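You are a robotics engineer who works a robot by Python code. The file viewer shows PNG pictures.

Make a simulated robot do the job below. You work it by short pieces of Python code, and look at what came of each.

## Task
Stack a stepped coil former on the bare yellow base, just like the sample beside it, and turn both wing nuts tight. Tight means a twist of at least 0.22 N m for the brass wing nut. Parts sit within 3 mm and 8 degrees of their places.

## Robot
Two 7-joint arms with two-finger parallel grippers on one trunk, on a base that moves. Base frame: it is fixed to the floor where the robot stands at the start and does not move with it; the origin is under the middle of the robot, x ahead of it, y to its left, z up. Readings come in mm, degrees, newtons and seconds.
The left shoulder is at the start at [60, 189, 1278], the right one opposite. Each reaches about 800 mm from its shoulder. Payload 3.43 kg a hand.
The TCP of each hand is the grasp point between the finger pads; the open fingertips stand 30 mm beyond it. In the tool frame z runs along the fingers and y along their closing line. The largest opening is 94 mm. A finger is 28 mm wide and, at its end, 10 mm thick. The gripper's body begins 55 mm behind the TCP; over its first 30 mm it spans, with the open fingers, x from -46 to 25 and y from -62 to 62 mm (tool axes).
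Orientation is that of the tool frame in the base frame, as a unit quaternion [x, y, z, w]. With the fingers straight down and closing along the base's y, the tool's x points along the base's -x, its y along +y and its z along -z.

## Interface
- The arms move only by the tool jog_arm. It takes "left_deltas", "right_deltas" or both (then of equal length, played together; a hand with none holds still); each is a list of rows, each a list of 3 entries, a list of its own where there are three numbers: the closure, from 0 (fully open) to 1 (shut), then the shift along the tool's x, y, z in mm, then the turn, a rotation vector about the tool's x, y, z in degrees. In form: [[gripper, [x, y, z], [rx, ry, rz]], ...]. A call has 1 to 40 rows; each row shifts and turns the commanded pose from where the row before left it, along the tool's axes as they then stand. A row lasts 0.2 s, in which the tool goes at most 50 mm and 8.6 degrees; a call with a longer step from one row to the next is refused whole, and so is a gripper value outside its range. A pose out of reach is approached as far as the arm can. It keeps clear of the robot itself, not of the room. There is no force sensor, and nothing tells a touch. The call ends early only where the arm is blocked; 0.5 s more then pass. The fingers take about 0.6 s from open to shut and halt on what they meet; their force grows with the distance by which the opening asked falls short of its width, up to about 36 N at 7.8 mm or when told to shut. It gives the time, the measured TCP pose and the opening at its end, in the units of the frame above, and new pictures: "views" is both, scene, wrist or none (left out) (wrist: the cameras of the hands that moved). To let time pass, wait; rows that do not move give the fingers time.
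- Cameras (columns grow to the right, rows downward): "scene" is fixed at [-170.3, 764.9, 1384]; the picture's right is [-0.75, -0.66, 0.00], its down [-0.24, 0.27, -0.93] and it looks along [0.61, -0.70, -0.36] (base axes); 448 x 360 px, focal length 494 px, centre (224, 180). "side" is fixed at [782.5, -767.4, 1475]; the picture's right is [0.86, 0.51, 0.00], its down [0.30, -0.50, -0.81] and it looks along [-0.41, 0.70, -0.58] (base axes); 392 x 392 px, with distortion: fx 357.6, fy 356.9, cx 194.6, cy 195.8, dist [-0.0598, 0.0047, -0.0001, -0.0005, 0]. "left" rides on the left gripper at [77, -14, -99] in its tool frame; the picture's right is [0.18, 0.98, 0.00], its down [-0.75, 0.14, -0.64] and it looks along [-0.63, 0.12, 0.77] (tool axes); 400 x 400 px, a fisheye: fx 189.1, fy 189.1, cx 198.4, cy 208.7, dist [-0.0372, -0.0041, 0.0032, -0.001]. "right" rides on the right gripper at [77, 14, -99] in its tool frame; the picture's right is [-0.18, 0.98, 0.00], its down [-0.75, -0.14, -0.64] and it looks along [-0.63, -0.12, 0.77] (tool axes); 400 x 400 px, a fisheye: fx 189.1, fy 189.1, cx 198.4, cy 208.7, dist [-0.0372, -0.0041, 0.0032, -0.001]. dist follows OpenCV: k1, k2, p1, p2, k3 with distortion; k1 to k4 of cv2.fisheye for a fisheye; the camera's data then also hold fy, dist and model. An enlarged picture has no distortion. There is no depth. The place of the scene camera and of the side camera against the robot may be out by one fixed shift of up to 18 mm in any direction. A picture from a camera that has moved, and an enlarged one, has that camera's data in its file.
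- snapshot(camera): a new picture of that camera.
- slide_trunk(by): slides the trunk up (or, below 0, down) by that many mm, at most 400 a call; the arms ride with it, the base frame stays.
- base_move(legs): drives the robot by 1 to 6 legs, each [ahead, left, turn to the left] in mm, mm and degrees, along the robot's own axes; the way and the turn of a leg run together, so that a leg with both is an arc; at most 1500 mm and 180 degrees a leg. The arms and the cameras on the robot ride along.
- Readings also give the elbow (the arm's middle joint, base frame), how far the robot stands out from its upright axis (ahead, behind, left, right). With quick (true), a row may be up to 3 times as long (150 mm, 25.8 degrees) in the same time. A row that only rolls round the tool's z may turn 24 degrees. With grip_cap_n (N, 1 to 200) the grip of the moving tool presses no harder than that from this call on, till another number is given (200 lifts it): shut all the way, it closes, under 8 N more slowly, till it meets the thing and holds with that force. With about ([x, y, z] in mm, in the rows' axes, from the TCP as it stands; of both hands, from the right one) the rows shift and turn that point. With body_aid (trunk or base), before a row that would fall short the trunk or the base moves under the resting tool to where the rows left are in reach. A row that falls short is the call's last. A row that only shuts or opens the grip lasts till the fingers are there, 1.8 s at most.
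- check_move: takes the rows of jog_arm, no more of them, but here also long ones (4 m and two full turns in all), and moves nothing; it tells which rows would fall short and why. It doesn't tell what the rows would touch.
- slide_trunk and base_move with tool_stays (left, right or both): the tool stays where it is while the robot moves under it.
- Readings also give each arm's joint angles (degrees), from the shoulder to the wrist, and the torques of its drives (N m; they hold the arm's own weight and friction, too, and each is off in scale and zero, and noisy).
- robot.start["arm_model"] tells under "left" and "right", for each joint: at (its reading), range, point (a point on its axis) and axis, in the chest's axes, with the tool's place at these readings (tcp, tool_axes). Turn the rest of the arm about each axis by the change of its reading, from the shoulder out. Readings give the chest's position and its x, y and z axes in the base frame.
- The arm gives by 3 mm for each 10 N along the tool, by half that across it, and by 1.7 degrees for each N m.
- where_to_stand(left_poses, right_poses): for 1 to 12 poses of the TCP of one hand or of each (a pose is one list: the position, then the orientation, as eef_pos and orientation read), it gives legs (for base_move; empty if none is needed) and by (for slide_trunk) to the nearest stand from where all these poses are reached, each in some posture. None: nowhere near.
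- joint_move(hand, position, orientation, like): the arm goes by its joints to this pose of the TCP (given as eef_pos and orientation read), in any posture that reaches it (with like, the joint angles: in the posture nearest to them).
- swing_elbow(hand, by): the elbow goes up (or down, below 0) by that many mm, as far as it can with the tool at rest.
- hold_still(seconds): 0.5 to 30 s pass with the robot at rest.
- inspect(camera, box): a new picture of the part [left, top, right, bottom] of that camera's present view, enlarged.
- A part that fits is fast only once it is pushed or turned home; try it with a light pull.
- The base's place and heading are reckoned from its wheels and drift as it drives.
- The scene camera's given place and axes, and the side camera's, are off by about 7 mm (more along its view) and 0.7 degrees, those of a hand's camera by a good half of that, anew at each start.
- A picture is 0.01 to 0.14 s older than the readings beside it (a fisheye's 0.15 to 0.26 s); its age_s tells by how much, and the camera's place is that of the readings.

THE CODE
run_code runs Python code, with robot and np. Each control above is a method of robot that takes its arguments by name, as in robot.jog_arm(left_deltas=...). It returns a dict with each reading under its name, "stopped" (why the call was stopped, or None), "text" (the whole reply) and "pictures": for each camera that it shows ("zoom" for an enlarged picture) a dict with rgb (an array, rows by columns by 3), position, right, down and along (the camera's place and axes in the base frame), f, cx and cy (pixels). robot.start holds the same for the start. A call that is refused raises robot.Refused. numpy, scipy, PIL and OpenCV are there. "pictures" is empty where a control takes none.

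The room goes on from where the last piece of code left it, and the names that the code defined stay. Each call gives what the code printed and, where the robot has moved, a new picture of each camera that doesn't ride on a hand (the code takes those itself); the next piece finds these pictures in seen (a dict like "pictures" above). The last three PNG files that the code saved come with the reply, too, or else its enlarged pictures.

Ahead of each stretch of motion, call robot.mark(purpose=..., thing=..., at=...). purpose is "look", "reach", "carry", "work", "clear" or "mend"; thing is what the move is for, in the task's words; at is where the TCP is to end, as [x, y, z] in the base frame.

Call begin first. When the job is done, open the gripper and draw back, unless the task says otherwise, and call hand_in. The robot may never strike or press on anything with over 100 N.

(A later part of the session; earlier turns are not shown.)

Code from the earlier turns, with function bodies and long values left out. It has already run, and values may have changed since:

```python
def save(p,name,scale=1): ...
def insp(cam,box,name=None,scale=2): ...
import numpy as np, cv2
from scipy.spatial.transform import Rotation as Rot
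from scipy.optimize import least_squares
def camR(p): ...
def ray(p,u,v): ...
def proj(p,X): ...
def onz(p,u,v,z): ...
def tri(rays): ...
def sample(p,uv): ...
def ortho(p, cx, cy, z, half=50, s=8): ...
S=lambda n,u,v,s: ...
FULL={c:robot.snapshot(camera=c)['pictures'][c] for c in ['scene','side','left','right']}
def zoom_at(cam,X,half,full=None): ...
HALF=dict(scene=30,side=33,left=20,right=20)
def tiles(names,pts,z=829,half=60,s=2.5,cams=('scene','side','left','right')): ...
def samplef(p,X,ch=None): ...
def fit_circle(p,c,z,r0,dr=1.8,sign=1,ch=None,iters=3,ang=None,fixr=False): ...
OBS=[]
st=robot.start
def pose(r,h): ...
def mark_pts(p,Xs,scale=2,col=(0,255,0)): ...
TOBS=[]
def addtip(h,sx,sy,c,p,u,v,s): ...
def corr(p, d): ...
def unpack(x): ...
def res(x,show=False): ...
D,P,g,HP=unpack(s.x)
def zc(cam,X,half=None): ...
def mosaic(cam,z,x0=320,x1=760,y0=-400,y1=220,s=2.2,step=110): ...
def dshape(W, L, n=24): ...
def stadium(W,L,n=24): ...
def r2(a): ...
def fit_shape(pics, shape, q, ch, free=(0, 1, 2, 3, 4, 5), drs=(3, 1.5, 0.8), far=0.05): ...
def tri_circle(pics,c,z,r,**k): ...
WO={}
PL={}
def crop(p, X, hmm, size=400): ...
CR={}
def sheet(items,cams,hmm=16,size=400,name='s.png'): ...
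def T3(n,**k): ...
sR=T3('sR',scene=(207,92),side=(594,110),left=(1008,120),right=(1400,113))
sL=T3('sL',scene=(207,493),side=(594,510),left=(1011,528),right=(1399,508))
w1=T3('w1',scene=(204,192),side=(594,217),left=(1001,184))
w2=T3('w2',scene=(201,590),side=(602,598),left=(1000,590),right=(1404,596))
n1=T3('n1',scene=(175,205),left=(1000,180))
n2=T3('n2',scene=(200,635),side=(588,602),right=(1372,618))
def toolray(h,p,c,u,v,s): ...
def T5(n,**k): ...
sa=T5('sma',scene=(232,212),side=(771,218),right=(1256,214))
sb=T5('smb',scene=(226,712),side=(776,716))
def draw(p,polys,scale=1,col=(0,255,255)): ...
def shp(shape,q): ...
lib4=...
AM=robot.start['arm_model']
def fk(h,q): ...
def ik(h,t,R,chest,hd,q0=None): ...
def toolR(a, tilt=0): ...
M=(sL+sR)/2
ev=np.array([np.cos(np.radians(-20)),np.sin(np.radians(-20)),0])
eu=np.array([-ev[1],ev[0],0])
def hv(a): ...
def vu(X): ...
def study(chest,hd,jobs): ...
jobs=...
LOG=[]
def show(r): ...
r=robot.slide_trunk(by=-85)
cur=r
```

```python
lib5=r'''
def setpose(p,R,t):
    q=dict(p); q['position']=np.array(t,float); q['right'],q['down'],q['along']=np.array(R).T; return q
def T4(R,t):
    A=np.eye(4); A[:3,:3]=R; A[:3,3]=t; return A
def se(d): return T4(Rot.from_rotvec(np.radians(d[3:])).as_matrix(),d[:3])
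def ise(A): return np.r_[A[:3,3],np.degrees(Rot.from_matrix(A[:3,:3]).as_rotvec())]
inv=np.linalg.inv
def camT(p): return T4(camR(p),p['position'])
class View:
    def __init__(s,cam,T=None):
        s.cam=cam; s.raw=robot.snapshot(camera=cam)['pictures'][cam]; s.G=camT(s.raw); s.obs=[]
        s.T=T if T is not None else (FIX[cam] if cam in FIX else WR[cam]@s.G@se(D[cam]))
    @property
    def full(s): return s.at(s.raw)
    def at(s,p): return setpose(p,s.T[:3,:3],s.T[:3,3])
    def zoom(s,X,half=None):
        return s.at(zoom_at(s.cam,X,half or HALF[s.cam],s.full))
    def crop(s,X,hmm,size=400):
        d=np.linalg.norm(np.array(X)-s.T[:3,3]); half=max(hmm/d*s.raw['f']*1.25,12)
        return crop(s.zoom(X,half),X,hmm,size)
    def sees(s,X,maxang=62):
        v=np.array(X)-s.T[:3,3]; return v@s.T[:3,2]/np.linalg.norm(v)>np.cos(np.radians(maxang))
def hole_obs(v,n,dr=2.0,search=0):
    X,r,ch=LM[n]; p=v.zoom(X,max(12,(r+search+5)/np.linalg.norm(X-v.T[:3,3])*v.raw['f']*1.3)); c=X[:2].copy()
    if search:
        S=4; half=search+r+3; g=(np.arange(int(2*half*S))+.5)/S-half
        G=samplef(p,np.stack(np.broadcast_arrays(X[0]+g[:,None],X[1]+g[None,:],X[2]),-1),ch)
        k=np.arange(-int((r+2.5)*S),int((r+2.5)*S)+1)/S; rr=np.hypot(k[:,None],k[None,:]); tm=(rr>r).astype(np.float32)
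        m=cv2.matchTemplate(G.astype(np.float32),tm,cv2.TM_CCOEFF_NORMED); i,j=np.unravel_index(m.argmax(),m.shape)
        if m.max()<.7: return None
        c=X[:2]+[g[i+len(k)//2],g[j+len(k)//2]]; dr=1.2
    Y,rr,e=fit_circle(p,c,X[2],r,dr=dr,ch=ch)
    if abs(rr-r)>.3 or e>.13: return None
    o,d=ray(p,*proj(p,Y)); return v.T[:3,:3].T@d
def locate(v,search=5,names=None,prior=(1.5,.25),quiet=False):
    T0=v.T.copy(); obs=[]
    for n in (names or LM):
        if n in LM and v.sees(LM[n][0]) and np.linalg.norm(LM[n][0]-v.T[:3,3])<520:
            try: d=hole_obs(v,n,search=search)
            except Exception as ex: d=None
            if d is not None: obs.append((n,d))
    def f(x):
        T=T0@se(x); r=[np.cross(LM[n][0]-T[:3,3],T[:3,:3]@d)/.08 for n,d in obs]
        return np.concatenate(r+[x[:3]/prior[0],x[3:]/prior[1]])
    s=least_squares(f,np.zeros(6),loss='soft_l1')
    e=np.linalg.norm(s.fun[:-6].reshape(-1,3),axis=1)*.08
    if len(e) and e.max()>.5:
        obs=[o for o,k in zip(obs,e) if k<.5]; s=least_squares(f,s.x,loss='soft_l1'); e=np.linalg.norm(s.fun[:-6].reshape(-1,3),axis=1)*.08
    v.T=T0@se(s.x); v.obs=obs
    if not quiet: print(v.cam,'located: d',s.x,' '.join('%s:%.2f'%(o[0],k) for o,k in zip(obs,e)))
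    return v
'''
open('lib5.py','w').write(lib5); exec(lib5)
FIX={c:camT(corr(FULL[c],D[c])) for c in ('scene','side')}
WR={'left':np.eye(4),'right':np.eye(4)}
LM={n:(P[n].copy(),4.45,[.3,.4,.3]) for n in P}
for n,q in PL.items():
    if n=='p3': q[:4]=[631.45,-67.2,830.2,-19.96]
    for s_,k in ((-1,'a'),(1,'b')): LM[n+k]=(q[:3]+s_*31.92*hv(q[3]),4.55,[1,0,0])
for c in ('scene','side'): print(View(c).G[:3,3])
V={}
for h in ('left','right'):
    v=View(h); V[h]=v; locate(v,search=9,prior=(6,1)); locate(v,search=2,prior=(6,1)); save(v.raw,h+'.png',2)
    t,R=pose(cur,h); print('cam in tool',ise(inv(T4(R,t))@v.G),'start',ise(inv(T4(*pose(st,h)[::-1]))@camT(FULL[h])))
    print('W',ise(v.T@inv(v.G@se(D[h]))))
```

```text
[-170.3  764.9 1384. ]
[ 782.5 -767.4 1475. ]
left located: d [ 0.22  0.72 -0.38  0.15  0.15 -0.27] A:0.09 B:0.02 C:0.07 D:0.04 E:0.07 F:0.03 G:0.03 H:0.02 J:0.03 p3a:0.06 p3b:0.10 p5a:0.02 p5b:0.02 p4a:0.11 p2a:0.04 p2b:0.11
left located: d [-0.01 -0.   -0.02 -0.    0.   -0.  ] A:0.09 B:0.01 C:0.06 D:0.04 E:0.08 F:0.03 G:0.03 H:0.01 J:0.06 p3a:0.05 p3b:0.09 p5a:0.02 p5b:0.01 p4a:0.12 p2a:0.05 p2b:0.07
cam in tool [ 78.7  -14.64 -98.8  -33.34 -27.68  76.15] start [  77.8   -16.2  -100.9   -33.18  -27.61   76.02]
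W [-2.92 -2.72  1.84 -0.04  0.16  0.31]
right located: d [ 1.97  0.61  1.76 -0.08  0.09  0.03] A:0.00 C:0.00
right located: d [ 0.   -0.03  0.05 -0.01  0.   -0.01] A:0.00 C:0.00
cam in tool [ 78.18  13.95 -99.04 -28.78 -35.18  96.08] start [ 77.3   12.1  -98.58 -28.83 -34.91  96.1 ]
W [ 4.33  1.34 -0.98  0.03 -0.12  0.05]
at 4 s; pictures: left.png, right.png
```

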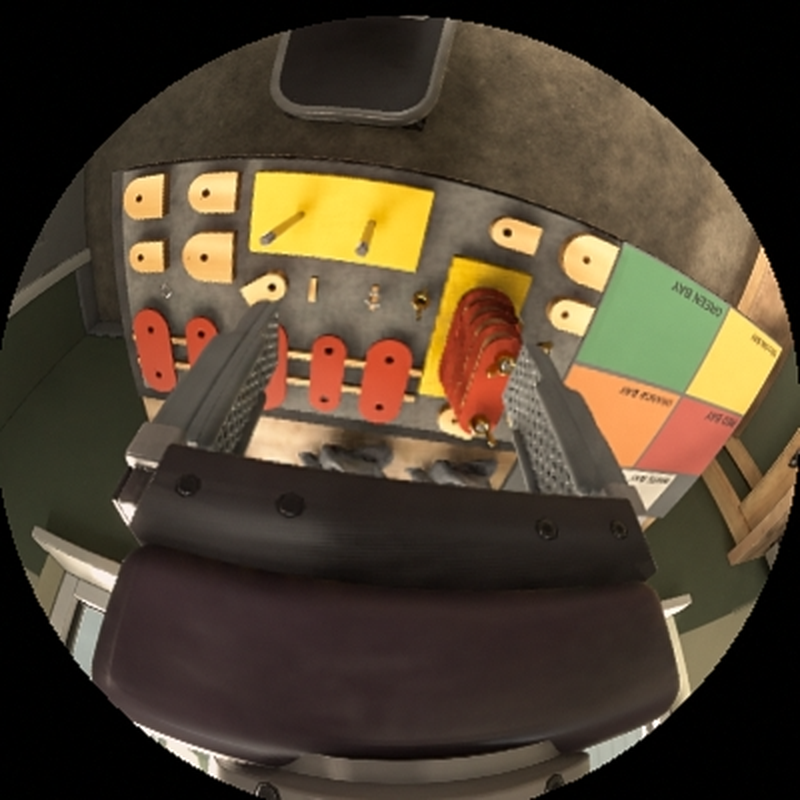

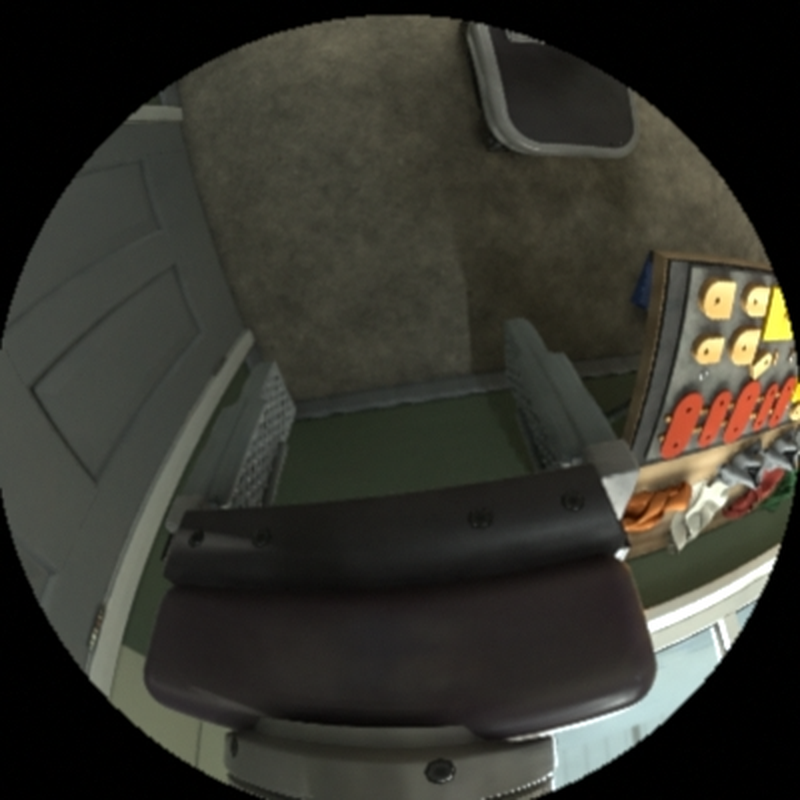

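```python
XH={}
for h in ('left','right'):
    t,R=pose(st,h); t=t+HP[h][:3]; R=Rot.from_rotvec(np.radians(HP[h][3:])).as_matrix()@R
    XH[h]=inv(T4(R,t))@camT(corr(FULL[h],D[h])); print(h,ise(XH[h]))
Tl=V['left'].T@inv(XH['left']); print(ise(Tl))
def tp(T,x): return np.asarray(x,float)@T[:3,:3].T+T[:3,3]
ims=[];FC={}
for c in ('scene','side'):
    v=View(c); row=[]
    for sy in (-1,1):
        q=v.crop(tp(Tl,[0,sy*50,22]),22,700); FC[c,sy]=q
        row.append(mark_pts(q,[tp(Tl,[sx*13.85,sy*47.75,29.9]) for sx in (-1,1)],1))
    ims.append(np.hstack(row))
save(np.vstack(ims),'s1.png')
```

```text
left [ 72.25 -14.03 -97.48 -33.23 -27.96  75.82]
right [  81.54   17.09 -101.77  -28.91  -34.72   96.18]
[ 472.75  -26.42 1067.7   -30.8  -177.34   -0.12]
at 4 s; pictures: s1.png
```

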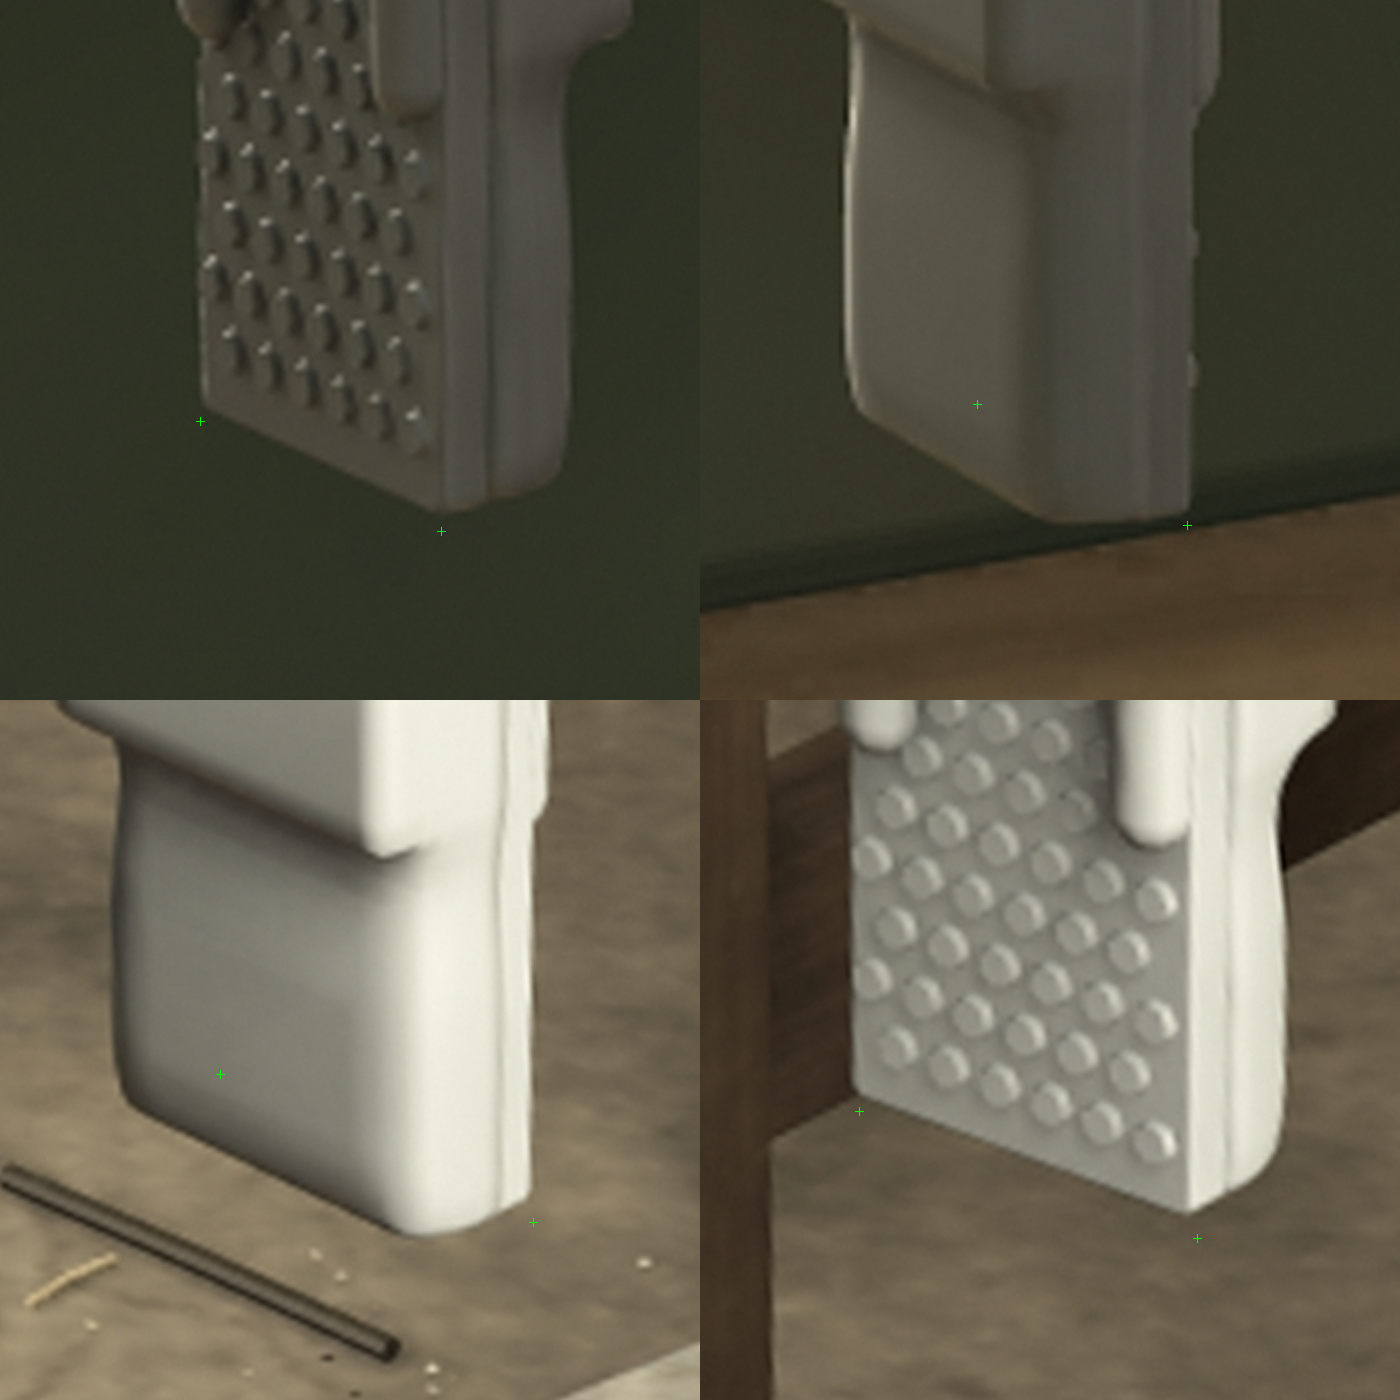

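```python
def bear(p,u,v): return camR(p).T@ray(p,u,v)[1]
BO=[]   # (view, point, bearing, sigma mm)
vid=dict(scene='scene',side='side',left='left0',right='right0')
for n,c,p,uv in OBS: BO.append((vid[c],n,bear(p,*uv),.1))
for h,sx,sy,c,p,uv in TOBS: BO.append((vid[c],('tip',h+'0',sx,sy),bear(p,*uv),.35))
for n,d in V['left'].obs: BO.append(('left1',n,d,.07))
for n,k in dict(sR=dict(scene=(207,92),side=(594,110),left=(1008,120),right=(1400,113)),sL=dict(scene=(207,493),side=(594,510),left=(1011,528),right=(1399,508))).items():
    for c,(u,v) in k.items(): BO.append((vid[c],n,bear(CR[n,c],u%400,v%400),.15))
for c,sy,sx,u,v in [('scene',-1,-1,202,405),('scene',-1,1,442,516),('scene',1,1,1190,512),('side',-1,-1,531,1196),('side',1,1,852,1094),('side',1,-1,1187,1215)]:
    BO.append((c,('tip','left1',sx,sy),bear(FC[c,sy],u%700,v%700),.2))
for c in ('scene','side'):
    v=View(c)
    for n in LM:
        if n[0]=='p':
            d=hole_obs(v,n)
            if d is not None: BO.append((c,n,d,.12))
v=V['left']; ims=[]
for n,X in (('sR',sR),('sL',sL)):
    p=v.zoom(X,14); Y,rr,e=fit_circle(p,X,X[2],3,dr=.8,sign=-1); print(n,Y,rr,e); CR[n,'l1']=v.crop(X,8); ims.append(mark_pts(CR[n,'l1'],[Y],1))
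save(np.hstack(ims),'s1.png')
HV={'left0':dict(h='left',G=camT(FULL['left']),E=T4(*pose(st,'left')[::-1]),moved=0),'right0':dict(h='right',G=camT(FULL['right']),E=T4(*pose(st,'right')[::-1]),moved=0),
    'left1':dict(h='left',G=V['left'].G,E=T4(*pose(cur,'left')[::-1]),moved=1)}
```

```text
sR [ 435.3  -107.59  932.97] 2.9544609350583184 0.04396779467725276
sL [457.5  -47.73 932.94] 3.181036911087249 0.05430871834677786
at 4 s; pictures: s1.png
```

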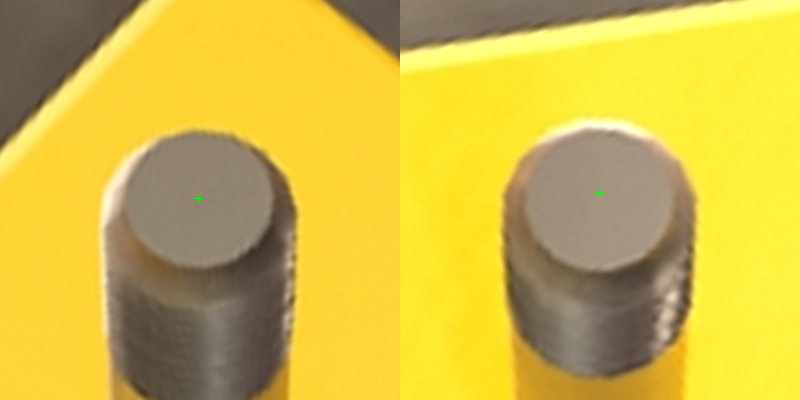

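```python
BO.append(('left1','sR',bear(CR['sR','l1'],199,199.5),.05)); BO.append(('left1','sL',bear(CR['sL','l1'],199,199.5),.05))
lib6=r'''
NOM={h:None for h in ('left','right')}
def nominal(h):
    s=-1 if h=='left' else 1
    R=camR(FULL[h]); Rt=np.diag([-1.,1,-1])
    return T4(Rt.T@R,[77,14*s,-99])
def BA(verbose=True):
    wn=sorted({o[1] for o in BO if isinstance(o[1],str)}); hvn=list(HV)
    grp=lambda n:'w' if len(n)==1 else n[0]
    idx={};k=0
    def add(n,m):
        nonlocal k; idx[n]=slice(k,k+m); k+=m
    for c in ('scene','side','left','right'): add(c,6)
    for n in hvn: add(n,6)
    for n in wn: add(('P',n),2)
    for g_ in 'wps': add(('z',g_),1)
    add('g',3); add('W',3)
    base={n:(HV[n].get('T') if HV[n].get('T') is not None else HV[n]['E']) for n in hvn}
    def unp(x):
        F={c:FIX[c]@se(x[idx[c]]) for c in FIX}; X={h:XH[h]@se(x[idx[h]]) for h in XH}
        Tt={n:base[n]@se(x[idx[n]]) for n in hvn}
        Pw={n:np.r_[x[idx['P',n]],x[idx['z',grp(n)]]] for n in wn}
        w=x[idx['W']]; Wm=T4(np.eye(3),[60,-44,0])@se(np.r_[w[:2],0,0,0,w[2]])@T4(np.eye(3),[-60,44,0])
        return F,X,Tt,Pw,x[idx['g']],Wm
    def f(x,rep=False):
        F,X,Tt,Pw,g,Wm=unp(x); C=dict(F); r=[]
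        for n in hvn: C[n]=Tt[n]@X[HV[n]['h']]
        for vn,pn,b,sg in BO:
            if isinstance(pn,str): Y=Pw[pn]
            else: Y=tp(Tt[pn[1]],[pn[2]*g[0],pn[3]*(g[1]-47+(pn[4]/2 if len(pn)>4 else 47)),g[2]])
            e=np.cross(Y-C[vn][:3,3],C[vn][:3,:3]@b); r.append(e/sg)
            if rep and np.linalg.norm(e)>2*sg: print('  ',vn,pn,np.linalg.norm(e).round(2))
        for n in hvn:
            H=HV[n]; A=Wm if H['moved'] else np.eye(4)
            for E,sa in ((H['E'],.12),(H['G']@inv(nominal(H['h'])),.12)):
                d=ise(inv(Tt[n])@A@E); r.append(d[:3]/.9); r.append(d[3:]/sa)
        for h in X: d=ise(inv(nominal(h))@X[h]); r.append(d[:3]/4); r.append(d[3:]/.35)
        for a,b in [('sR','sL')]+[('p%da'%i,'p%db'%i) for i in range(1,6)]: r.append([(np.linalg.norm(Pw[a]-Pw[b])-64)/.04])
        r.append((g-[13.9,47.7,30])/[.3,.6,.05])
        return np.concatenate(r)
    x=np.zeros(k)
    for n in wn:
        Y=LM0[n]; x[idx['P',n]]=Y[:2]; x[idx['z',grp(n)]]=Y[2]
    x[idx['g']]=[13.9,47.7,30]
    s=least_squares(f,x,loss='soft_l1',x_scale='jac'); f(s.x,verbose); F,X,Tt,Pw,g,Wm=unp(s.x)
    sd=np.sqrt(np.diag(inv(s.jac.T@s.jac)))
    if verbose:
        for h in X: print(h,'hand-eye',ise(X[h]),'sd',sd[idx[h]])
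        print('g',g,'W',s.x[idx['W']],'z',[s.x[idx['z',k_]] for k_ in 'wps'],'cost',s.cost,len(s.fun))
    return F,X,Tt,Pw,g,Wm
'''
open('lib6.py','w').write(lib6); exec(lib6)
LM0={n:v[0].copy() for n,v in LM.items()}; LM0['sR']=sR; LM0['sL']=sL
F,X_,Tt,Pw,g,Wm=BA()
for n in Pw: print(n,Pw[n],Pw[n]-LM0[n])
```

```text
left1 p3b 0.58
   left1 p5b 1.21
   scene sR 5.6
   side sR 9.58
   scene sL 8.35
   side sL 14.21
   scene p4b 0.72
   side p3b 3.87
   side p5b 1.69
   side p4b 0.84
   side p2a 18.8
left hand-eye [  0.12  -0.    30.03 -59.11 -72.85  49.01] sd [0.1  0.26 0.19 0.2  0.83 0.43]
right hand-eye [ -0.02   0.02  29.99 -72.6  -68.12  72.9 ] sd [0.16 0.29 0.25 0.26 1.02 0.39]
g [ 0.14  0.02 30.  ] W [-164.96 -513.41   11.76] z [array([1076.71]), array([1076.7]), array([1076.68])] cost 2887.649325491791 363
A [ 295.32 -458.37 1076.71] [ -60.24 -188.96  244.59]
B [ 295.31 -458.38 1076.71] [ -88.6  -266.89  244.59]
C [ 295.31 -458.37 1076.71] [-123.2  -166.14  244.59]
D [ 295.3  -458.38 1076.71] [-151.46 -244.03  244.59]
E [ 295.29 -458.39 1076.71] [-202.59 -305.    244.59]
F [ 295.29 -458.42 1076.71] [-184.06 -529.66  244.59]
G [ 295.31 -458.44 1076.71] [-213.74 -611.28  244.59]
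H [ 295.28 -458.44 1076.71] [-273.76 -589.43  244.59]
I [ 295.4  -458.46 1076.71] [-385.71 -553.27  244.59]
J [ 295.24 -458.44 1076.71] [-398.91 -464.57  244.59]
p1a [ 294.42 -458.16 1076.7 ] [-258.65 -272.2   246.5 ]
p1b [ 356.44 -473.96 1076.7 ] [-256.63 -266.19  246.5 ]
p2a [ 247.34 -416.8  1076.7 ] [-256.73  -95.71  246.5 ]
p2b [ 295.76 -458.65 1076.7 ] [-268.31 -115.74  246.5 ]
p3a [ 294.99 -458.39 1076.7 ] [-306.45 -402.08  246.5 ]
p3b [ 358.87 -462.34 1076.7 ] [-302.58 -384.25  246.5 ]
p4a [ 295.22 -458.34 1076.7 ] [-233.29 -204.76  246.52]
p4b [ 356.2  -477.77 1076.7 ] [-232.35 -202.47  246.52]
p5a [ 294.82 -458.3  1076.7 ] [-285.1  -342.37  246.47]
p5b [ 357.51 -471.2  1076.7 ] [-282.42 -333.48  246.47]
sL [ 333.56 -458.84 1076.68] [-123.64 -411.24  143.75]
sR [ 269.57 -458.12 1076.68] [-165.66 -350.56  143.71]
at 4 s; pictures: none, as the robot has not moved
```

```python
lib6=lib6.replace("e=np.cross(Y-C[vn][:3,3],C[vn][:3,:3]@b); r.append(e/sg)","dv=Y-C[vn][:3,3]; dd=np.linalg.norm(dv); e=np.cross(dv/dd,C[vn][:3,:3]@b)*D0.setdefault((vn,pn),dd); r.append(e/sg)").replace("    def f(x,rep=False):","    D0={}\n    def f(x,rep=False):").replace("loss='soft_l1',x_scale='jac'","method='lm'")
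open('lib6.py','w').write(lib6); exec(lib6)
F,X_,Tt,Pw,g,Wm=BA()
for n in Pw: print(n,Pw[n],Pw[n]-LM0[n])
```

```text
scene A 13.17
   scene B 16.64
   scene C 6.72
   scene D 7.86
   scene E 6.58
   scene F 24.86
   scene G 29.83
   scene H 22.64
   scene I 29.67
   scene J 34.38
   side A 20.53
   side B 9.75
   side C 12.1
   side D 7.87
   side E 11.83
   side F 53.98
   side I 15.57
   side J 38.04
   left0 A 24.85
   left0 B 6.51
   left0 C 24.34
   left0 D 7.24
   left0 E 23.03
   left0 F 27.88
   left0 G 12.75
   left0 H 16.12
   left0 I 13.17
   right0 A 10.49
   right0 B 47.88
   right0 C 32.71
   right0 D 21.56
   right0 E 33.57
   right0 F 65.68
   right0 H 26.11
   right0 J 64.81
   side ('tip', 'left0', 1, 1) 234.16
   side ('tip', 'left0', -1, 1) 247.59
   side ('tip', 'left0', -1, -1) 214.53
   scene ('tip', 'left0', -1, -1) 38.16
   scene ('tip', 'left0', 1, -1) 32.68
   scene ('tip', 'left0', 1, 1) 45.75
   side ('tip', 'right0', 1, 1) 34.26
   side ('tip', 'right0', -1, 1) 27.74
   side ('tip', 'right0', -1, -1) 55.13
   left0 ('tip', 'left0', 1, -1) 48.3
   left0 ('tip', 'left0', -1, -1) 50.15
   left0 ('tip', 'left0', 1, 1) 31.65
   left0 ('tip', 'left0', -1, 1) 35.12
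   right0 ('tip', 'right0', 1, -1) 60.54
   right0 ('tip', 'right0', -1, -1) 73.4
   right0 ('tip', 'right0', 1, 1) 46.36
   right0 ('tip', 'right0', -1, 1) 63.36
   left1 A 4.21
   left1 B 4.53
   left1 C 9.11
   left1 D 2.04
   left1 E 1.17
   left1 F 24.85
   left1 G 17.71
   left1 H 22.26
   left1 J 17.39
   left1 p3a 10.98
   left1 p3b 12.92
   left1 p5a 11.34
   left1 p5b 15.3
   left1 p4a 9.9
   left1 p2a 11.46
   left1 p2b 16.4
   scene sR 56.63
   side sR 52.39
   left0 sR 66.07
   right0 sR 61.67
   scene sL 47.1
   side sL 54.23
   left0 sL 70.83
   right0 sL 74.62
   scene ('tip', 'left1', -1, -1) 13.87
   scene ('tip', 'left1', 1, -1) 7.96
   scene ('tip', 'left1', 1, 1) 27.6
   side ('tip', 'left1', -1, -1) 60.27
   side ('tip', 'left1', 1, 1) 112.95
   side ('tip', 'left1', -1, 1) 92.82
   scene p3a 6.19
   scene p5a 9.94
   scene p5b 7.55
   scene p1a 16.92
   scene p1b 6.92
   scene p4a 11.16
   scene p4b 2.67
   scene p2b 22.16
   side p3a 12.96
   side p3b 25.48
   side p5a 19.87
   side p5b 31.17
   side p1a 12.05
   side p1b 24.9
   side p4a 18.57
   side p4b 28.44
   side p2a 22.0
   side p2b 20.16
   left1 sR 29.77
   left1 sL 21.9
left hand-eye [  32.85 -154.97 -284.78  -36.05   -1.43   61.32] sd [0.42 0.43 0.4  0.06 0.07 0.08]
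right hand-eye [ 134.35 1331.63  -54.44   39.72  -89.55   60.52] sd [1.26 1.84 1.77 0.09 0.08 0.09]
g [ 9.84 21.55 29.98] W [ 25.16 181.18   4.07] z [array([544.98]), array([507.25]), array([1100.96])] cost 4269600.414294516 363
A [ 411.49 -392.78  544.98] [  55.93 -123.37 -287.15]
B [ 410.16 -236.07  544.98] [  26.24  -44.58 -287.15]
C [ 530.53 -358.97  544.98] [ 112.02  -66.73 -287.15]
D [ 529.37 -207.93  544.98] [  82.61    6.42 -287.15]
E [574.37 -57.03 544.98] [  76.49   96.36 -287.15]
F [402.32 325.53 544.98] [ -77.03  254.3  -287.15]
G [365.28 499.07 544.98] [-143.78  346.24 -287.15]
H [474.41 476.68 544.98] [ -94.63  345.7  -287.15]
I [715.39 498.25 544.98] [  34.27  403.43 -287.15]
J [741.9  353.69 544.98] [  47.74  347.56 -287.15]
p1a [703.08 -30.88 507.25] [ 150.01  155.08 -322.96]
p1b [762.03  -3.54 507.25] [ 148.96  204.23 -322.96]
p2a [ 736.11 -339.48  507.25] [ 232.04  -18.38 -322.96]
p2b [ 797.85 -315.    507.25] [ 233.77   27.91 -322.96]
p3a [705.57 212.46 507.25] [ 104.12  268.77 -322.95]
p3b [771.25 222.26 507.25] [ 109.8   300.36 -322.95]
p4a [ 708.48 -193.56  507.25] [ 179.97   60.03 -322.94]
p4b [ 758.65 -151.64  507.25] [ 170.11  123.66 -322.94]
p5a [712.25  90.85 507.25] [ 132.33  206.79 -322.99]
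p5b [777.23 105.19 507.25] [ 137.3   242.91 -322.99]
sL [ 470.17  132.2  1100.96] [ 12.97 179.79 168.03]
sR [ 507.99  149.42 1100.96] [ 72.77 256.99 167.99]
at 4 s; pictures: none, as the robot has not moved
```

```python
def bearw(q,R,u,v): return R.T@ray(q,u,v)[1]
BO=[o for o in BO if o[1] not in ('sR','sL') and not (isinstance(o[1],tuple) and o[1][1]=='left1')]
for n,k in dict(sR=dict(scene=(207,92),side=(594,110),left=(1008,120),right=(1400,113)),sL=dict(scene=(207,493),side=(594,510),left=(1011,528),right=(1399,508))).items():
    for c,(u,v) in k.items(): BO.append((vid[c],n,bearw(CR[n,c],camR(corr(FULL[c],D[c])),u%400,v%400),.15))
for c,sy,sx,u,v in [('scene',-1,-1,202,405),('scene',-1,1,442,516),('scene',1,1,1190,512),('side',-1,-1,531,1196),('side',1,1,852,1094),('side',1,-1,1187,1215)]:
    BO.append((c,('tip','left1',sx,sy),bearw(FC[c,sy],FIX[c][:3,:3],u%700,v%700),.2))
for n in ('sR','sL'): BO.append(('left1',n,bearw(CR[n,'l1'],V['left'].T[:3,:3],199,199.5),.05))
F,X_,Tt,Pw,g,Wm=BA()
for n in Pw: print(n,Pw[n],Pw[n]-LM0[n])
```

```text
side ('tip', 'left0', -1, 1) 0.74
left hand-eye [ 71.74 -13.93 -96.45 -33.18 -27.98  75.88] sd [0.22 0.21 0.16 0.06 0.07 0.07]
right hand-eye [  81.63   16.92 -101.93  -28.94  -34.65   96.21] sd [0.3  0.3  0.38 0.09 0.09 0.09]
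g [13.83 47.69 30.  ] W [ 0.09 -0.07  0.22] z [array([831.88]), array([829.94]), array([932.76])] cost 40.832854932671964 363
A [ 355.4  -270.83  831.88] [-0.17 -1.42 -0.24]
B [ 383.83 -192.79  831.88] [-0.08 -1.3  -0.24]
C [ 418.44 -293.73  831.88] [-0.08 -1.49 -0.24]
D [ 446.76 -215.71  831.88] [-0.01 -1.36 -0.24]
E [ 497.91 -154.69  831.88] [ 0.03 -1.3  -0.24]
F [479.42  70.22 831.88] [ 0.07 -1.02 -0.24]
G [509.16 151.82 831.88] [ 0.1  -1.02 -0.24]
H [569.2  129.94 831.88] [ 0.16 -1.05 -0.24]
I [681.36  93.67 831.88] [ 0.25 -1.14 -0.24]
J [694.45   4.9  831.88] [ 0.29 -1.22 -0.24]
p1a [ 553.2  -187.4   829.94] [ 0.13 -1.44 -0.26]
p1b [ 613.33 -209.31  829.94] [ 0.26 -1.54 -0.26]
p2a [ 504.14 -322.65  829.94] [ 0.06 -1.55 -0.26]
p2b [ 564.27 -344.56  829.94] [ 0.19 -1.65 -0.26]
p3a [601.64 -57.58 829.94] [ 0.19 -1.28 -0.26]
p3b [661.77 -79.47 829.94] [ 0.32 -1.37 -0.26]
p4a [ 528.67 -255.    829.94] [ 0.16 -1.41 -0.24]
p4b [ 588.78 -276.94  829.94] [ 0.24 -1.63 -0.24]
p5a [ 580.11 -117.23  829.94] [ 0.19 -1.3  -0.29]
p5b [ 640.24 -139.12  829.94] [ 0.31 -1.4  -0.29]
sL [457.25 -48.67 932.76] [ 0.06 -1.07 -0.18]
sR [ 435.25 -108.77  932.76] [ 0.03 -1.2  -0.22]
at 4 s; pictures: none, as the robot has not moved
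```

```python
import time
FIX=F; XH=X_
for n in LM: LM[n]=(Pw[n].copy(),LM[n][1],LM[n][2])
for n in WO: WO[n][:3]=Pw[n]; WO[n][4]=round(WO[n][4]); WO[n][5]=31.6
for n in PL: PL[n][:3]=(Pw[n+'a']+Pw[n+'b'])/2; PL[n][3]=-20.0; PL[n][4]=round(PL[n][4]); PL[n][5]=64
sR,sL=Pw['sR'],Pw['sL']; M=(sR+sL)/2; AX=np.degrees(np.arctan2(*(sL-sR)[1::-1])); print('axis',AX)
for n_ in (n1,n2,w1,w2,sa,sb): n_+=np.array([.1,-1.25,-.24])
ZT,ZB=817.9,829.9
for h in XH: D[h]=ise(inv(nominal(h))@XH[h]); WR[h]=Wm
V['left'].T=Tt['left1']@XH['left']; Tl=Tt['left1']
t0=time.time()
vs={c:View(c) for c in FIX}
for c,v in vs.items(): CR['cam',c]=v.crop(tp(Tl,[70,-14,-95]),60,500)
X=[680,20,830]; CR['J','side']=vs['side'].crop(X,45,500); CR['J','scene']=vs['scene'].crop(X,45,500)
print(time.time()-t0)
save(np.hstack([mark_pts(CR['cam',c],[tp(Tl,XH['left'][:3,3])],1) for c in FIX]),'s1.png')
p=vs['side'].zoom(X,30); o1=ortho(p,680,10,ZB,50,8); p=V['left'].zoom([545,-17,827],22); o2=ortho(p,545,-5,ZB,50,8)
save(np.hstack([o1,o2]),'s2.png')
```

```text
axis 69.89390036085429
5.252859354019165
at 4 s; pictures: s1.png, s2.png
```

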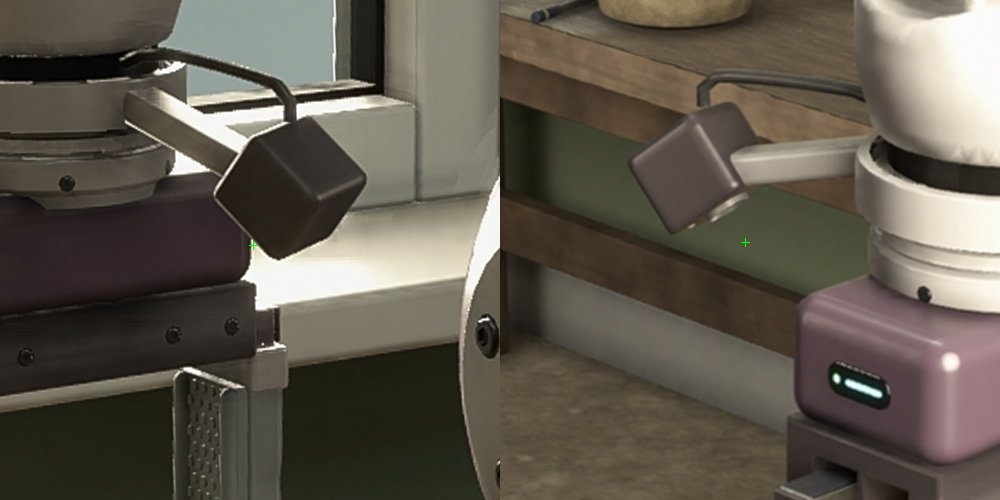

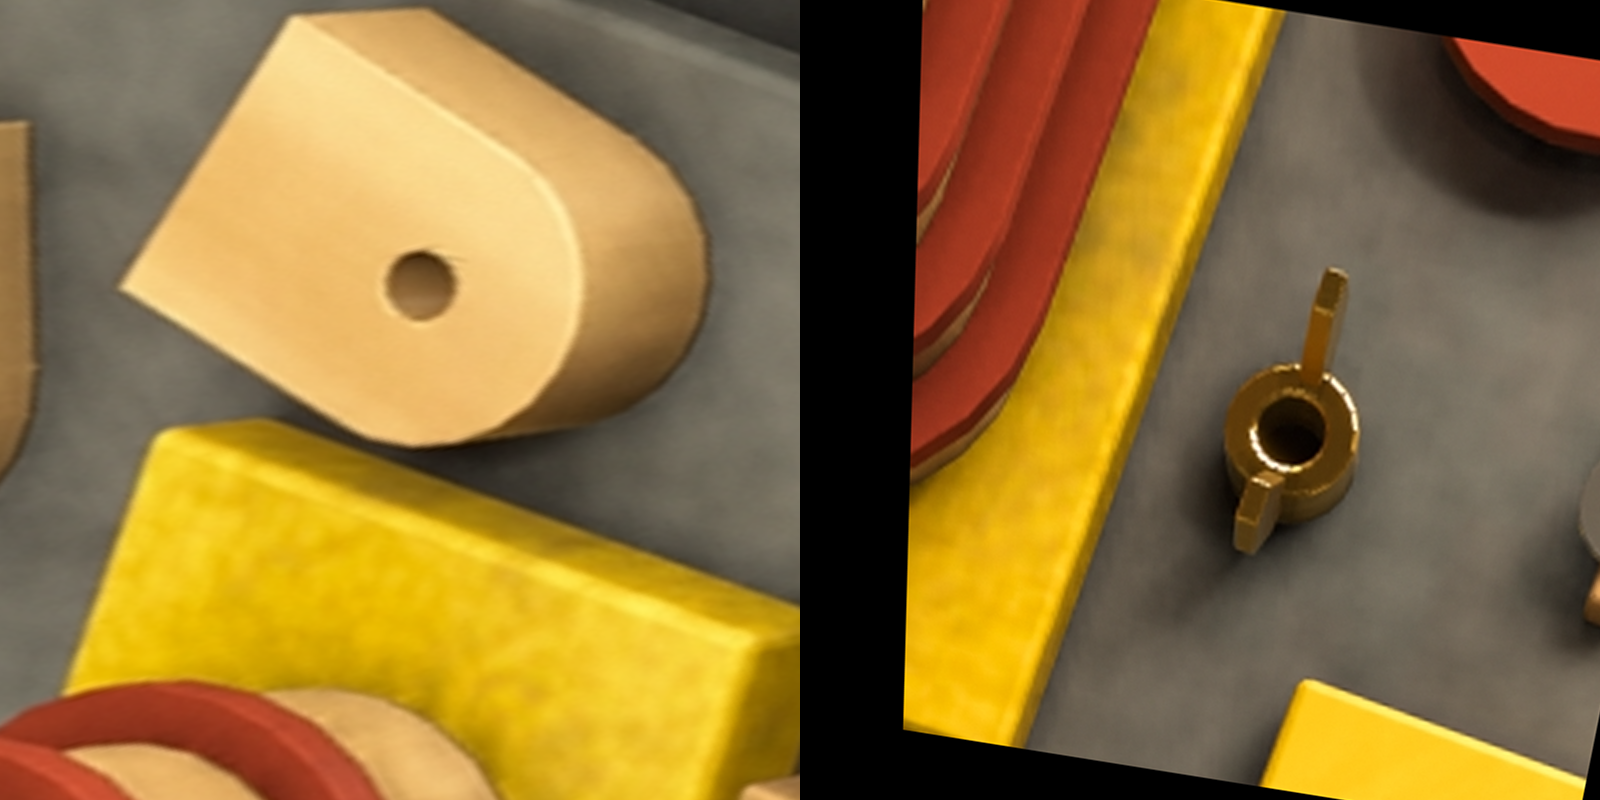

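```python
lib7=r'''
def Rx(d): return Rot.from_euler('x',d,degrees=True).as_matrix()
def PT(w): return T4(toolR(w[3],w[4])@Rx(w[5]),w[:3])
def TP(T,near=None):
    x=T[:3,0]; a=np.degrees(np.arctan2(x[1],x[0])); tl=np.degrees(np.arcsin(x[2]))
    if near is not None: a=near+(a-near+180)%360-180
    Q=toolR(a,tl).T@T[:3,:3]; return np.r_[T[:3,3],a,tl,np.degrees(np.arctan2(Q[2,1],Q[1,1]))]
def W6(tip,a,tilt=0,roll=0):
    # pose from the middle of the fingertips
    R=toolR(a,tilt)@Rx(roll); return np.r_[np.array(tip,float)-30*R[:,2],a,tilt,roll]
def up(w,dz): w=np.array(w,float); w[2]+=dz; return w
def clo(gap): return float(np.clip(1-gap/94.,0,1))
def plan(w0,g0,wps,acc=500.):
    # wps: (pose6, gap, speed mm/s, blend mm)
    Pn=[np.r_[w0,g0]]+[np.r_[w[0],w[1]] for w in wps]; S=np.array([1,1,1,5,5,5,.25])
    L=lambda d:max(np.linalg.norm(d[:3]),np.linalg.norm(d[3:6])*5,abs(d[6])*.25,1e-6)
    pts=[Pn[0]];vm=[wps[0][2]]
    for i in range(1,len(Pn)):
        a,b=Pn[i-1],Pn[i]; v=wps[i-1][2]; l=L(b-a)
        r=min(wps[i-1][3],.5*l,.5*L(Pn[i+1]-b)) if i<len(Pn)-1 else 0
        e=b-(b-a)/l*r; s=pts[-1]; n=max(2,int(L(e-s)/.5))
        for t in np.arange(1,n+1)/n: pts.append(s+(e-s)*t); vm.append(v)
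        if r>0:
            f=b+(Pn[i+1]-b)/L(Pn[i+1]-b)*r; n=max(2,int(r*4)); v2=min(max(v,wps[i][2]),np.sqrt(acc*r*1.2))
            for t in np.arange(1,n+1)/n: pts.append((1-t)**2*e+2*t*(1-t)*b+t*t*f); vm.append(min(v2,v+(wps[i][2]-v)*t))
        elif i<len(Pn)-1: vm[-1]=0
    pts=np.array(pts); vm=np.array(vm,float); ds=np.array([L(d) for d in np.diff(pts,axis=0)])
    vm=np.minimum(vm,205); vm[0]=vm[-1]=0
    for i in range(1,len(vm)): vm[i]=min(vm[i],np.sqrt(vm[i-1]**2+2*acc*ds[i-1]))
    for i in range(len(vm)-2,-1,-1): vm[i]=min(vm[i],np.sqrt(vm[i+1]**2+2*acc*ds[i]))
    t=np.r_[0,np.cumsum(ds/np.maximum((vm[1:]+vm[:-1])/2,1))]; n=max(1,int(np.ceil(t[-1]/.2)))
    tt=np.arange(1,n+1)/n*t[-1]
    return np.stack([np.interp(tt,t,pts[:,k]) for k in range(7)],1)
def rows_of(T0,path):
    rows=[];T=T0
    for w in path:
        N=PT(w); d=ise(inv(T)@N); rows.append([clo(w[6]),[round(float(x),4) for x in d[:3]],[round(float(x),4) for x in d[3:]]]); T=N
    return rows
def boxpts(lo,hi,step=4.):
    ax=[np.linspace(l,h,max(2,int((h-l)/step)+2)) for l,h in zip(lo,hi)]
    G=np.stack(np.meshgrid(*ax,indexing='ij'),-1).reshape(-1,3)
    return G[((G==np.array(lo))|(G==np.array(hi))).any(1)]
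def gboxes(gap):
    g=gap/2; B=[((-24,-47.5,-105),(24,47.5,-55)),((-46,-15,-100),(-24,15,-60)),((-42,-42,-240),(42,42,-105))]
    for s in (1,-1):
        for t,z0,z1,x in ((10,0,30,14),(15,-55,0,15)):
            y=sorted((s*g,s*(g+t))); B.append(((-x,y[0],z0),(x,y[1],z1)))
        y=sorted((s*g,s*(g+15))); B.append(((-15,y[0],-70),(15,y[1],-55)))
    return B
_GC={}
def gpts(h,gap):
    k=(h,round(gap*2)/2)
    if k not in _GC:
        cam=tp(nominal(h),boxpts((-14,-14,-31),(14,14,-3)))
        _GC[k]=np.vstack([boxpts(*b,step=(3 if b[1][2]>=0 else 6)) for b in gboxes(k[1])]+[cam])
    return _GC[k]
def sd_rect(p,hx,hy):
    d=np.abs(p)-[hx,hy]; return np.linalg.norm(np.maximum(d,0),axis=1)+np.minimum(d.max(1),0)
def sdf(o,X):
    kind,c,a,dims,z0,z1=o; p=(X[:,:2]-np.array(c[:2]))@r2(a)
    if kind=='box': d=sd_rect(p,*dims)
    elif kind=='stad': d=np.hypot(np.maximum(abs(p[:,0])-dims[1]/2,0),p[:,1])-dims[0]/2
    elif kind=='D': d=np.where(p[:,0]<0,np.linalg.norm(p,axis=1)-dims[0]/2,sd_rect(p+[50-dims[1],0],50,dims[0]/2))
    e=np.stack([d,np.maximum(z0-X[:,2],X[:,2]-z1)],1); return np.linalg.norm(np.maximum(e,0),axis=1)+np.minimum(e.max(1),0)
def clearance(h,path,held=None,skip=(),gap=None,lim=6):
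    out={}; path=np.array(path)
    if len(path)>1:
        tt=np.linspace(0,len(path)-1,(len(path)-1)*4+1); path=np.stack([np.interp(tt,np.arange(len(path)),path[:,k]) for k in range(7)],1)
    for i,w in enumerate(path):
        Xg=gpts(h,gap or max(w[6],3)); 
        for tag,Y in (('',Xg),('held-',held)):
            if Y is None: continue
            X=tp(PT(w),Y); X=X[X[:,2]<975]
            if not len(X): continue
            for n,o in OB.items():
                if n in skip or tag+n in skip: continue
                d=sdf(o,X).min()
                if d<out.get(tag+n,(lim,))[0]: out[tag+n]=(round(float(d),1),i/4)
    return out
'''
open('lib7.py','w').write(lib7); exec(lib7)
def wv(v,u,z=0): X=M+v*ev+u*eu; X[2]=z; return X
SC=(sa+sb)/2
OB={'tray':('box',wv(90,0),-20,(400,600),700,ZT),'base':('box',M,AX,(80,40),ZT,ZB),'sbase':('box',SC,-20,(80,40),ZT,ZB),
 'sign':('box',SC+36*eu,-20,(32,2),ZB,ZB+22),'sR':('stad',sR,0,(8,0),ZB,932.8),'sL':('stad',sL,0,(8,0),ZB,932.8),
 'sna':('stad',sa,0,(35,0),920,941),'snb':('stad',sb,0,(35,0),920,941),
 'n1':('stad',n1,-27,(17,18),ZT,837),'n2':('stad',n2,-20,(17,18),ZT,837),'w1':('stad',w1,0,(16,0),ZT,ZT+1.7),'w2':('stad',w2,0,(16,0),ZT+8,ZT+9.7),
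 'st2':('box',w2,-20,(13,2.5),ZT,ZT+8),'st1':('box',wv(75,-18),-20,(13,2.5),ZT,ZT+8),
 'railA':('box',wv(153.5,-68),70,(182,4),ZT,ZT+8),'railB':('box',wv(186.5,-68),70,(182,4),ZT,ZT+8),'rags':('box',wv(400,0),-20,(120,500),ZT,880)}
for i in range(5): OB['s%d'%i]=('stad',SC,-20,(60-6*i,64),ZB+18*i,ZB+18*i+18)
for n,q in WO.items(): OB[n]=('D',q[:2].copy(),q[3],(q[4],q[5]),ZT,ZT+14)
for n,q in PL.items(): OB[n]=('stad',q[:2].copy(),q[3],(q[4],q[5]),ZT+8,ZT+12)
for n in list(WO)+list(PL): print(n,vu((WO.get(n) if n in WO else PL[n])),end='; ')
CMD={'left':TP(Tt['left1'],160),'right':TP(Wm@T4(*pose(cur,'right')[::-1]),160)}; GAP={'left':94.,'right':94.}
print(); print(CMD)
def tiltgrasp(n): q=WO[n]; t=q[:3]+12*hv(q[3]); t[2]=ZT+2+7; return W6(t,q[3],30)
gD,gG=tiltgrasp('D'),tiltgrasp('G')
pR=plan(CMD['right'],94,[(up(gD,90),64,200,50),(up(gD,28),62,120,0)])
pL=plan(CMD['left'],94,[(up(gG,150),66,200,50),(up(gG,28),62,120,0)])
for h,p,g_ in (('right',pR,gD),('left',pL,gG)):
    p2=np.vstack([p,np.r_[g_,62]]); print(h,len(p),clearance(h,p2,lim=15))
    r=robot.check_move(**{h+'_deltas':rows_of(PT(CMD[h]),p2)}); print(r['text'])
```

```text
A [ -19.67 -211.6 ]; B [ -19.64 -128.54]; C [  47.4  -211.55]; D [  47.33 -128.56]; E [ 74.53 -53.72]; F [-19.77 151.3 ]; G [-19.74 238.15]; H [ 44.17 238.13]; I [161.97 242.41]; J [204.63 163.47]; p3 [170.78  73.01]; p5 [170.95   9.59]; p1 [169.67 -65.56]; p4 [ 169.73 -137.49]; p2 [ 169.82 -209.43]; 
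{'left': array([ 472.24,  -27.22, 1068.86,  160.35,   -0.03,   -0.08]), 'right': array([ 180.94, -576.21, 1021.8 ,  160.41,    0.15,   -0.21])}
right 17 {'B': (6.0, 17.0), 'D': (5.0, 17.0), 'tray': (2.0, 17.0)}
every row is in reach
left 18 {'G': (5.0, 18.0), 'H': (5.9, 17.75), 'tray': (2.0, 18.0)}
every row is in reach
at 4 s; pictures: scene, side
```

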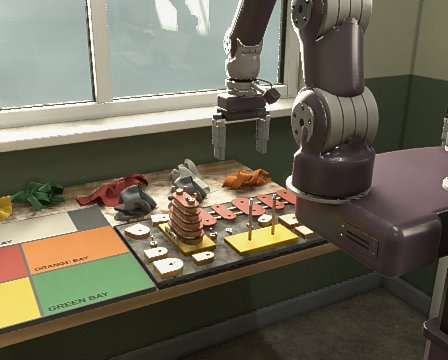

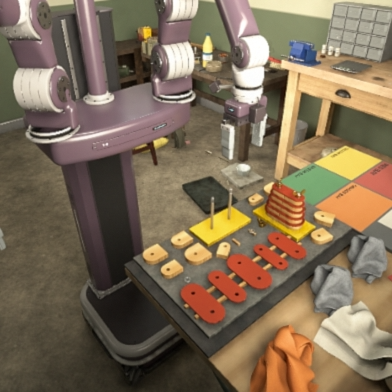

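```python
lib8=r'''
def go(paths,delay={},**kw):
    global cur
    n=max(len(p)+delay.get(h,0) for h,p in paths.items()); A={}
    for h,p in paths.items():
        p=np.vstack([np.tile(np.r_[CMD[h],GAP[h]],(delay.get(h,0),1)),p]); p=np.vstack([p,np.tile(p[-1],(n-len(p),1))])
        A[h]=(rows_of(PT(CMD[h]),p),p)
    for i in range(0,n,40):
        cur=robot.jog_arm(views='none',**{h+'_deltas':A[h][0][i:i+40] for h in A},**kw); LOG.append(cur)
        for h in A: w=A[h][1][min(i+39,n-1)]; CMD[h]=w[:6].copy(); GAP[h]=float(w[6])
        if cur['stopped']: print('STOPPED',cur['stopped']); break
    for h in A:
        E=TP(Wm@T4(*pose(cur,h)[::-1]),CMD[h][3]); print(h,'t',cur['time_s'],'read-cmd',E-CMD[h],'gap',cur[h+'_finger_gap'],'q',cur[h+'_joint angles'],'chest z',cur['chest position'][2])
    return cur
ACT={}; HIST=[]
def look(h,search=4,**k):
    v=View(h); E=Wm@T4(*pose(cur,h)[::-1]); G=Wm@v.G@inv(nominal(h))
    w=(TP(E,CMD[h][3])+TP(G,CMD[h][3]))/2; v.T=PT(w)@XH[h]
    locate(v,search=search,**k); ACT[h]=TP(v.T@inv(XH[h]),CMD[h][3]); V[h]=v
    print(h,'actual',ACT[h],'act-cmd',ACT[h]-CMD[h]); HIST.append((h,CMD[h].copy(),ACT[h].copy(),w))
    return v
'''
open('lib8.py','w').write(lib8); exec(lib8)
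robot.mark(purpose='reach',thing='widest wood halves',at=list(np.round(gD[:3])))
go({'left':pL,'right':pR})
for h in ('left','right'): v=look(h); save(v.raw,h+'.png',2)
```

```text
left t 8.2 read-cmd [-2.37  0.34  0.42 -0.15 -0.12  0.19] gap 62.9 q [8.0, 29.0, 50.6, 95.6, -90.1, 29.5, -9.9] chest z 1192.8
right t 8.2 read-cmd [-1.06  1.43 -0.38 -0.04 -0.4   0.34] gap 63.0 q [-8.5, 28.7, 60.3, 70.4, 64.3, 32.9, 40.0] chest z 1192.8
left located: d [ 0.42 -0.3  -0.12 -0.09  0.04  0.05] G:0.01 I:0.03 J:0.02
left actual [505.97 148.9  881.32  69.58  29.78   0.12] act-cmd [-2.14 -0.1   0.44 -0.16 -0.22  0.12]
right located: d [0.16 0.04 0.85 0.   0.01 0.11] D:0.07 E:0.12 p3a:0.13 p5a:0.02 p5b:0.01 p1a:0.05 p1b:0.04 p4a:0.02 p4b:0.09 p2b:0.02
right actual [ 444.72 -217.62  879.68   69.78   29.61    0.3 ] act-cmd [-1.01  0.91 -1.21 -0.07 -0.39  0.3 ]
at 8 s; pictures: scene, side, left.png, right.png
```

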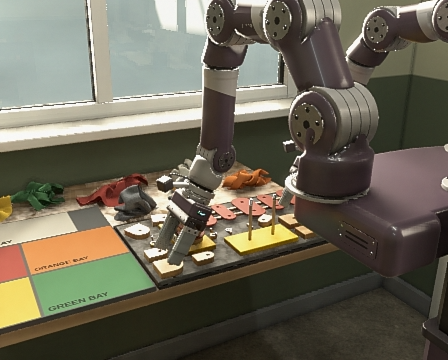

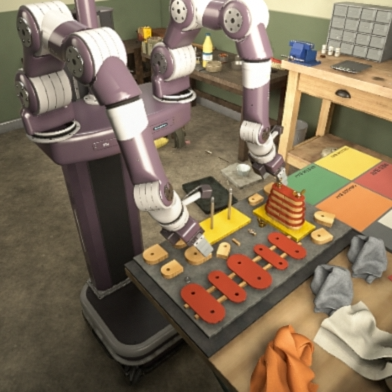

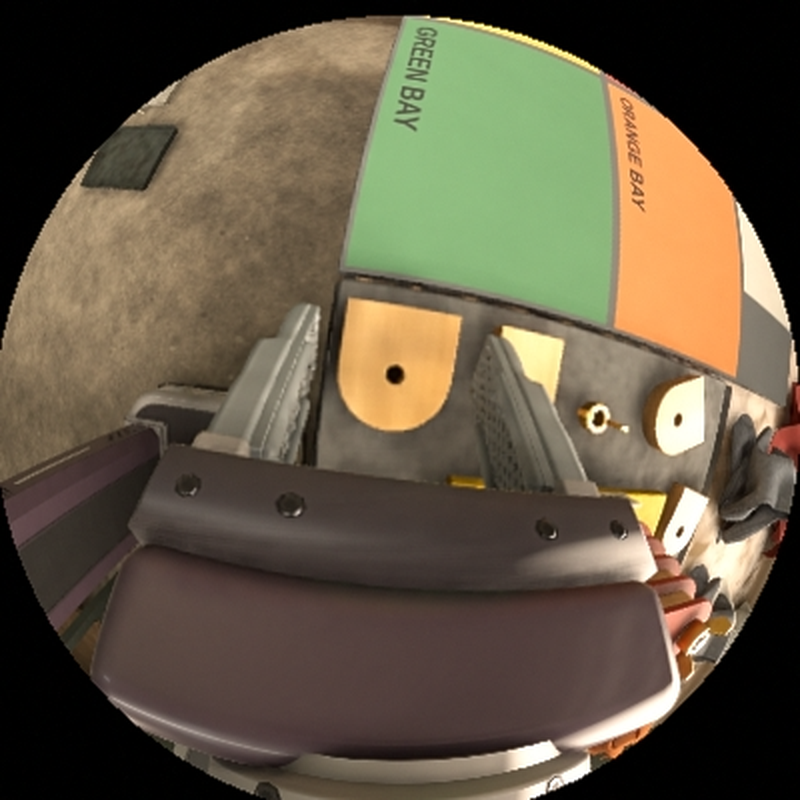

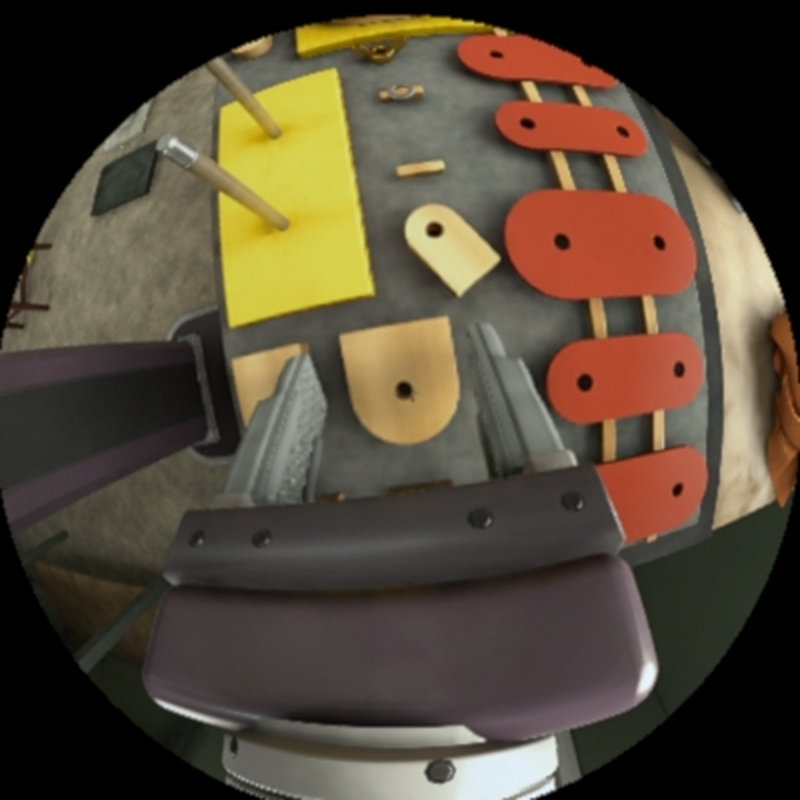

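```python
def tipsheet(h,cams,gap,hmm=24,size=500,name=None):
    T=PT(ACT[h]); rows=[]
    for sy in (-1,1):
        row=[]
        for c in cams:
            v=V[c] if c==h else View(c); q=v.crop(tp(T,[0,sy*(gap/2+2),24]),hmm,size); FC[c,sy]=(q,v.T[:3,:3].copy())
            row.append(mark_pts(q,[tp(T,[sx*13.83,sy*(gap/2+.69),30]) for sx in (-1,1)],1))
        rows.append(np.hstack(row))
    im=np.vstack(rows); save(im,name or h+'_tips.png'); return im
tipsheet('right',['side','right'],63,size=600); FCr=dict(FC)
tipsheet('left',['scene','left'],63,size=600); FCl=dict(FC)
```

```text
at 8 s; pictures: right_tips.png, left_tips.png
```

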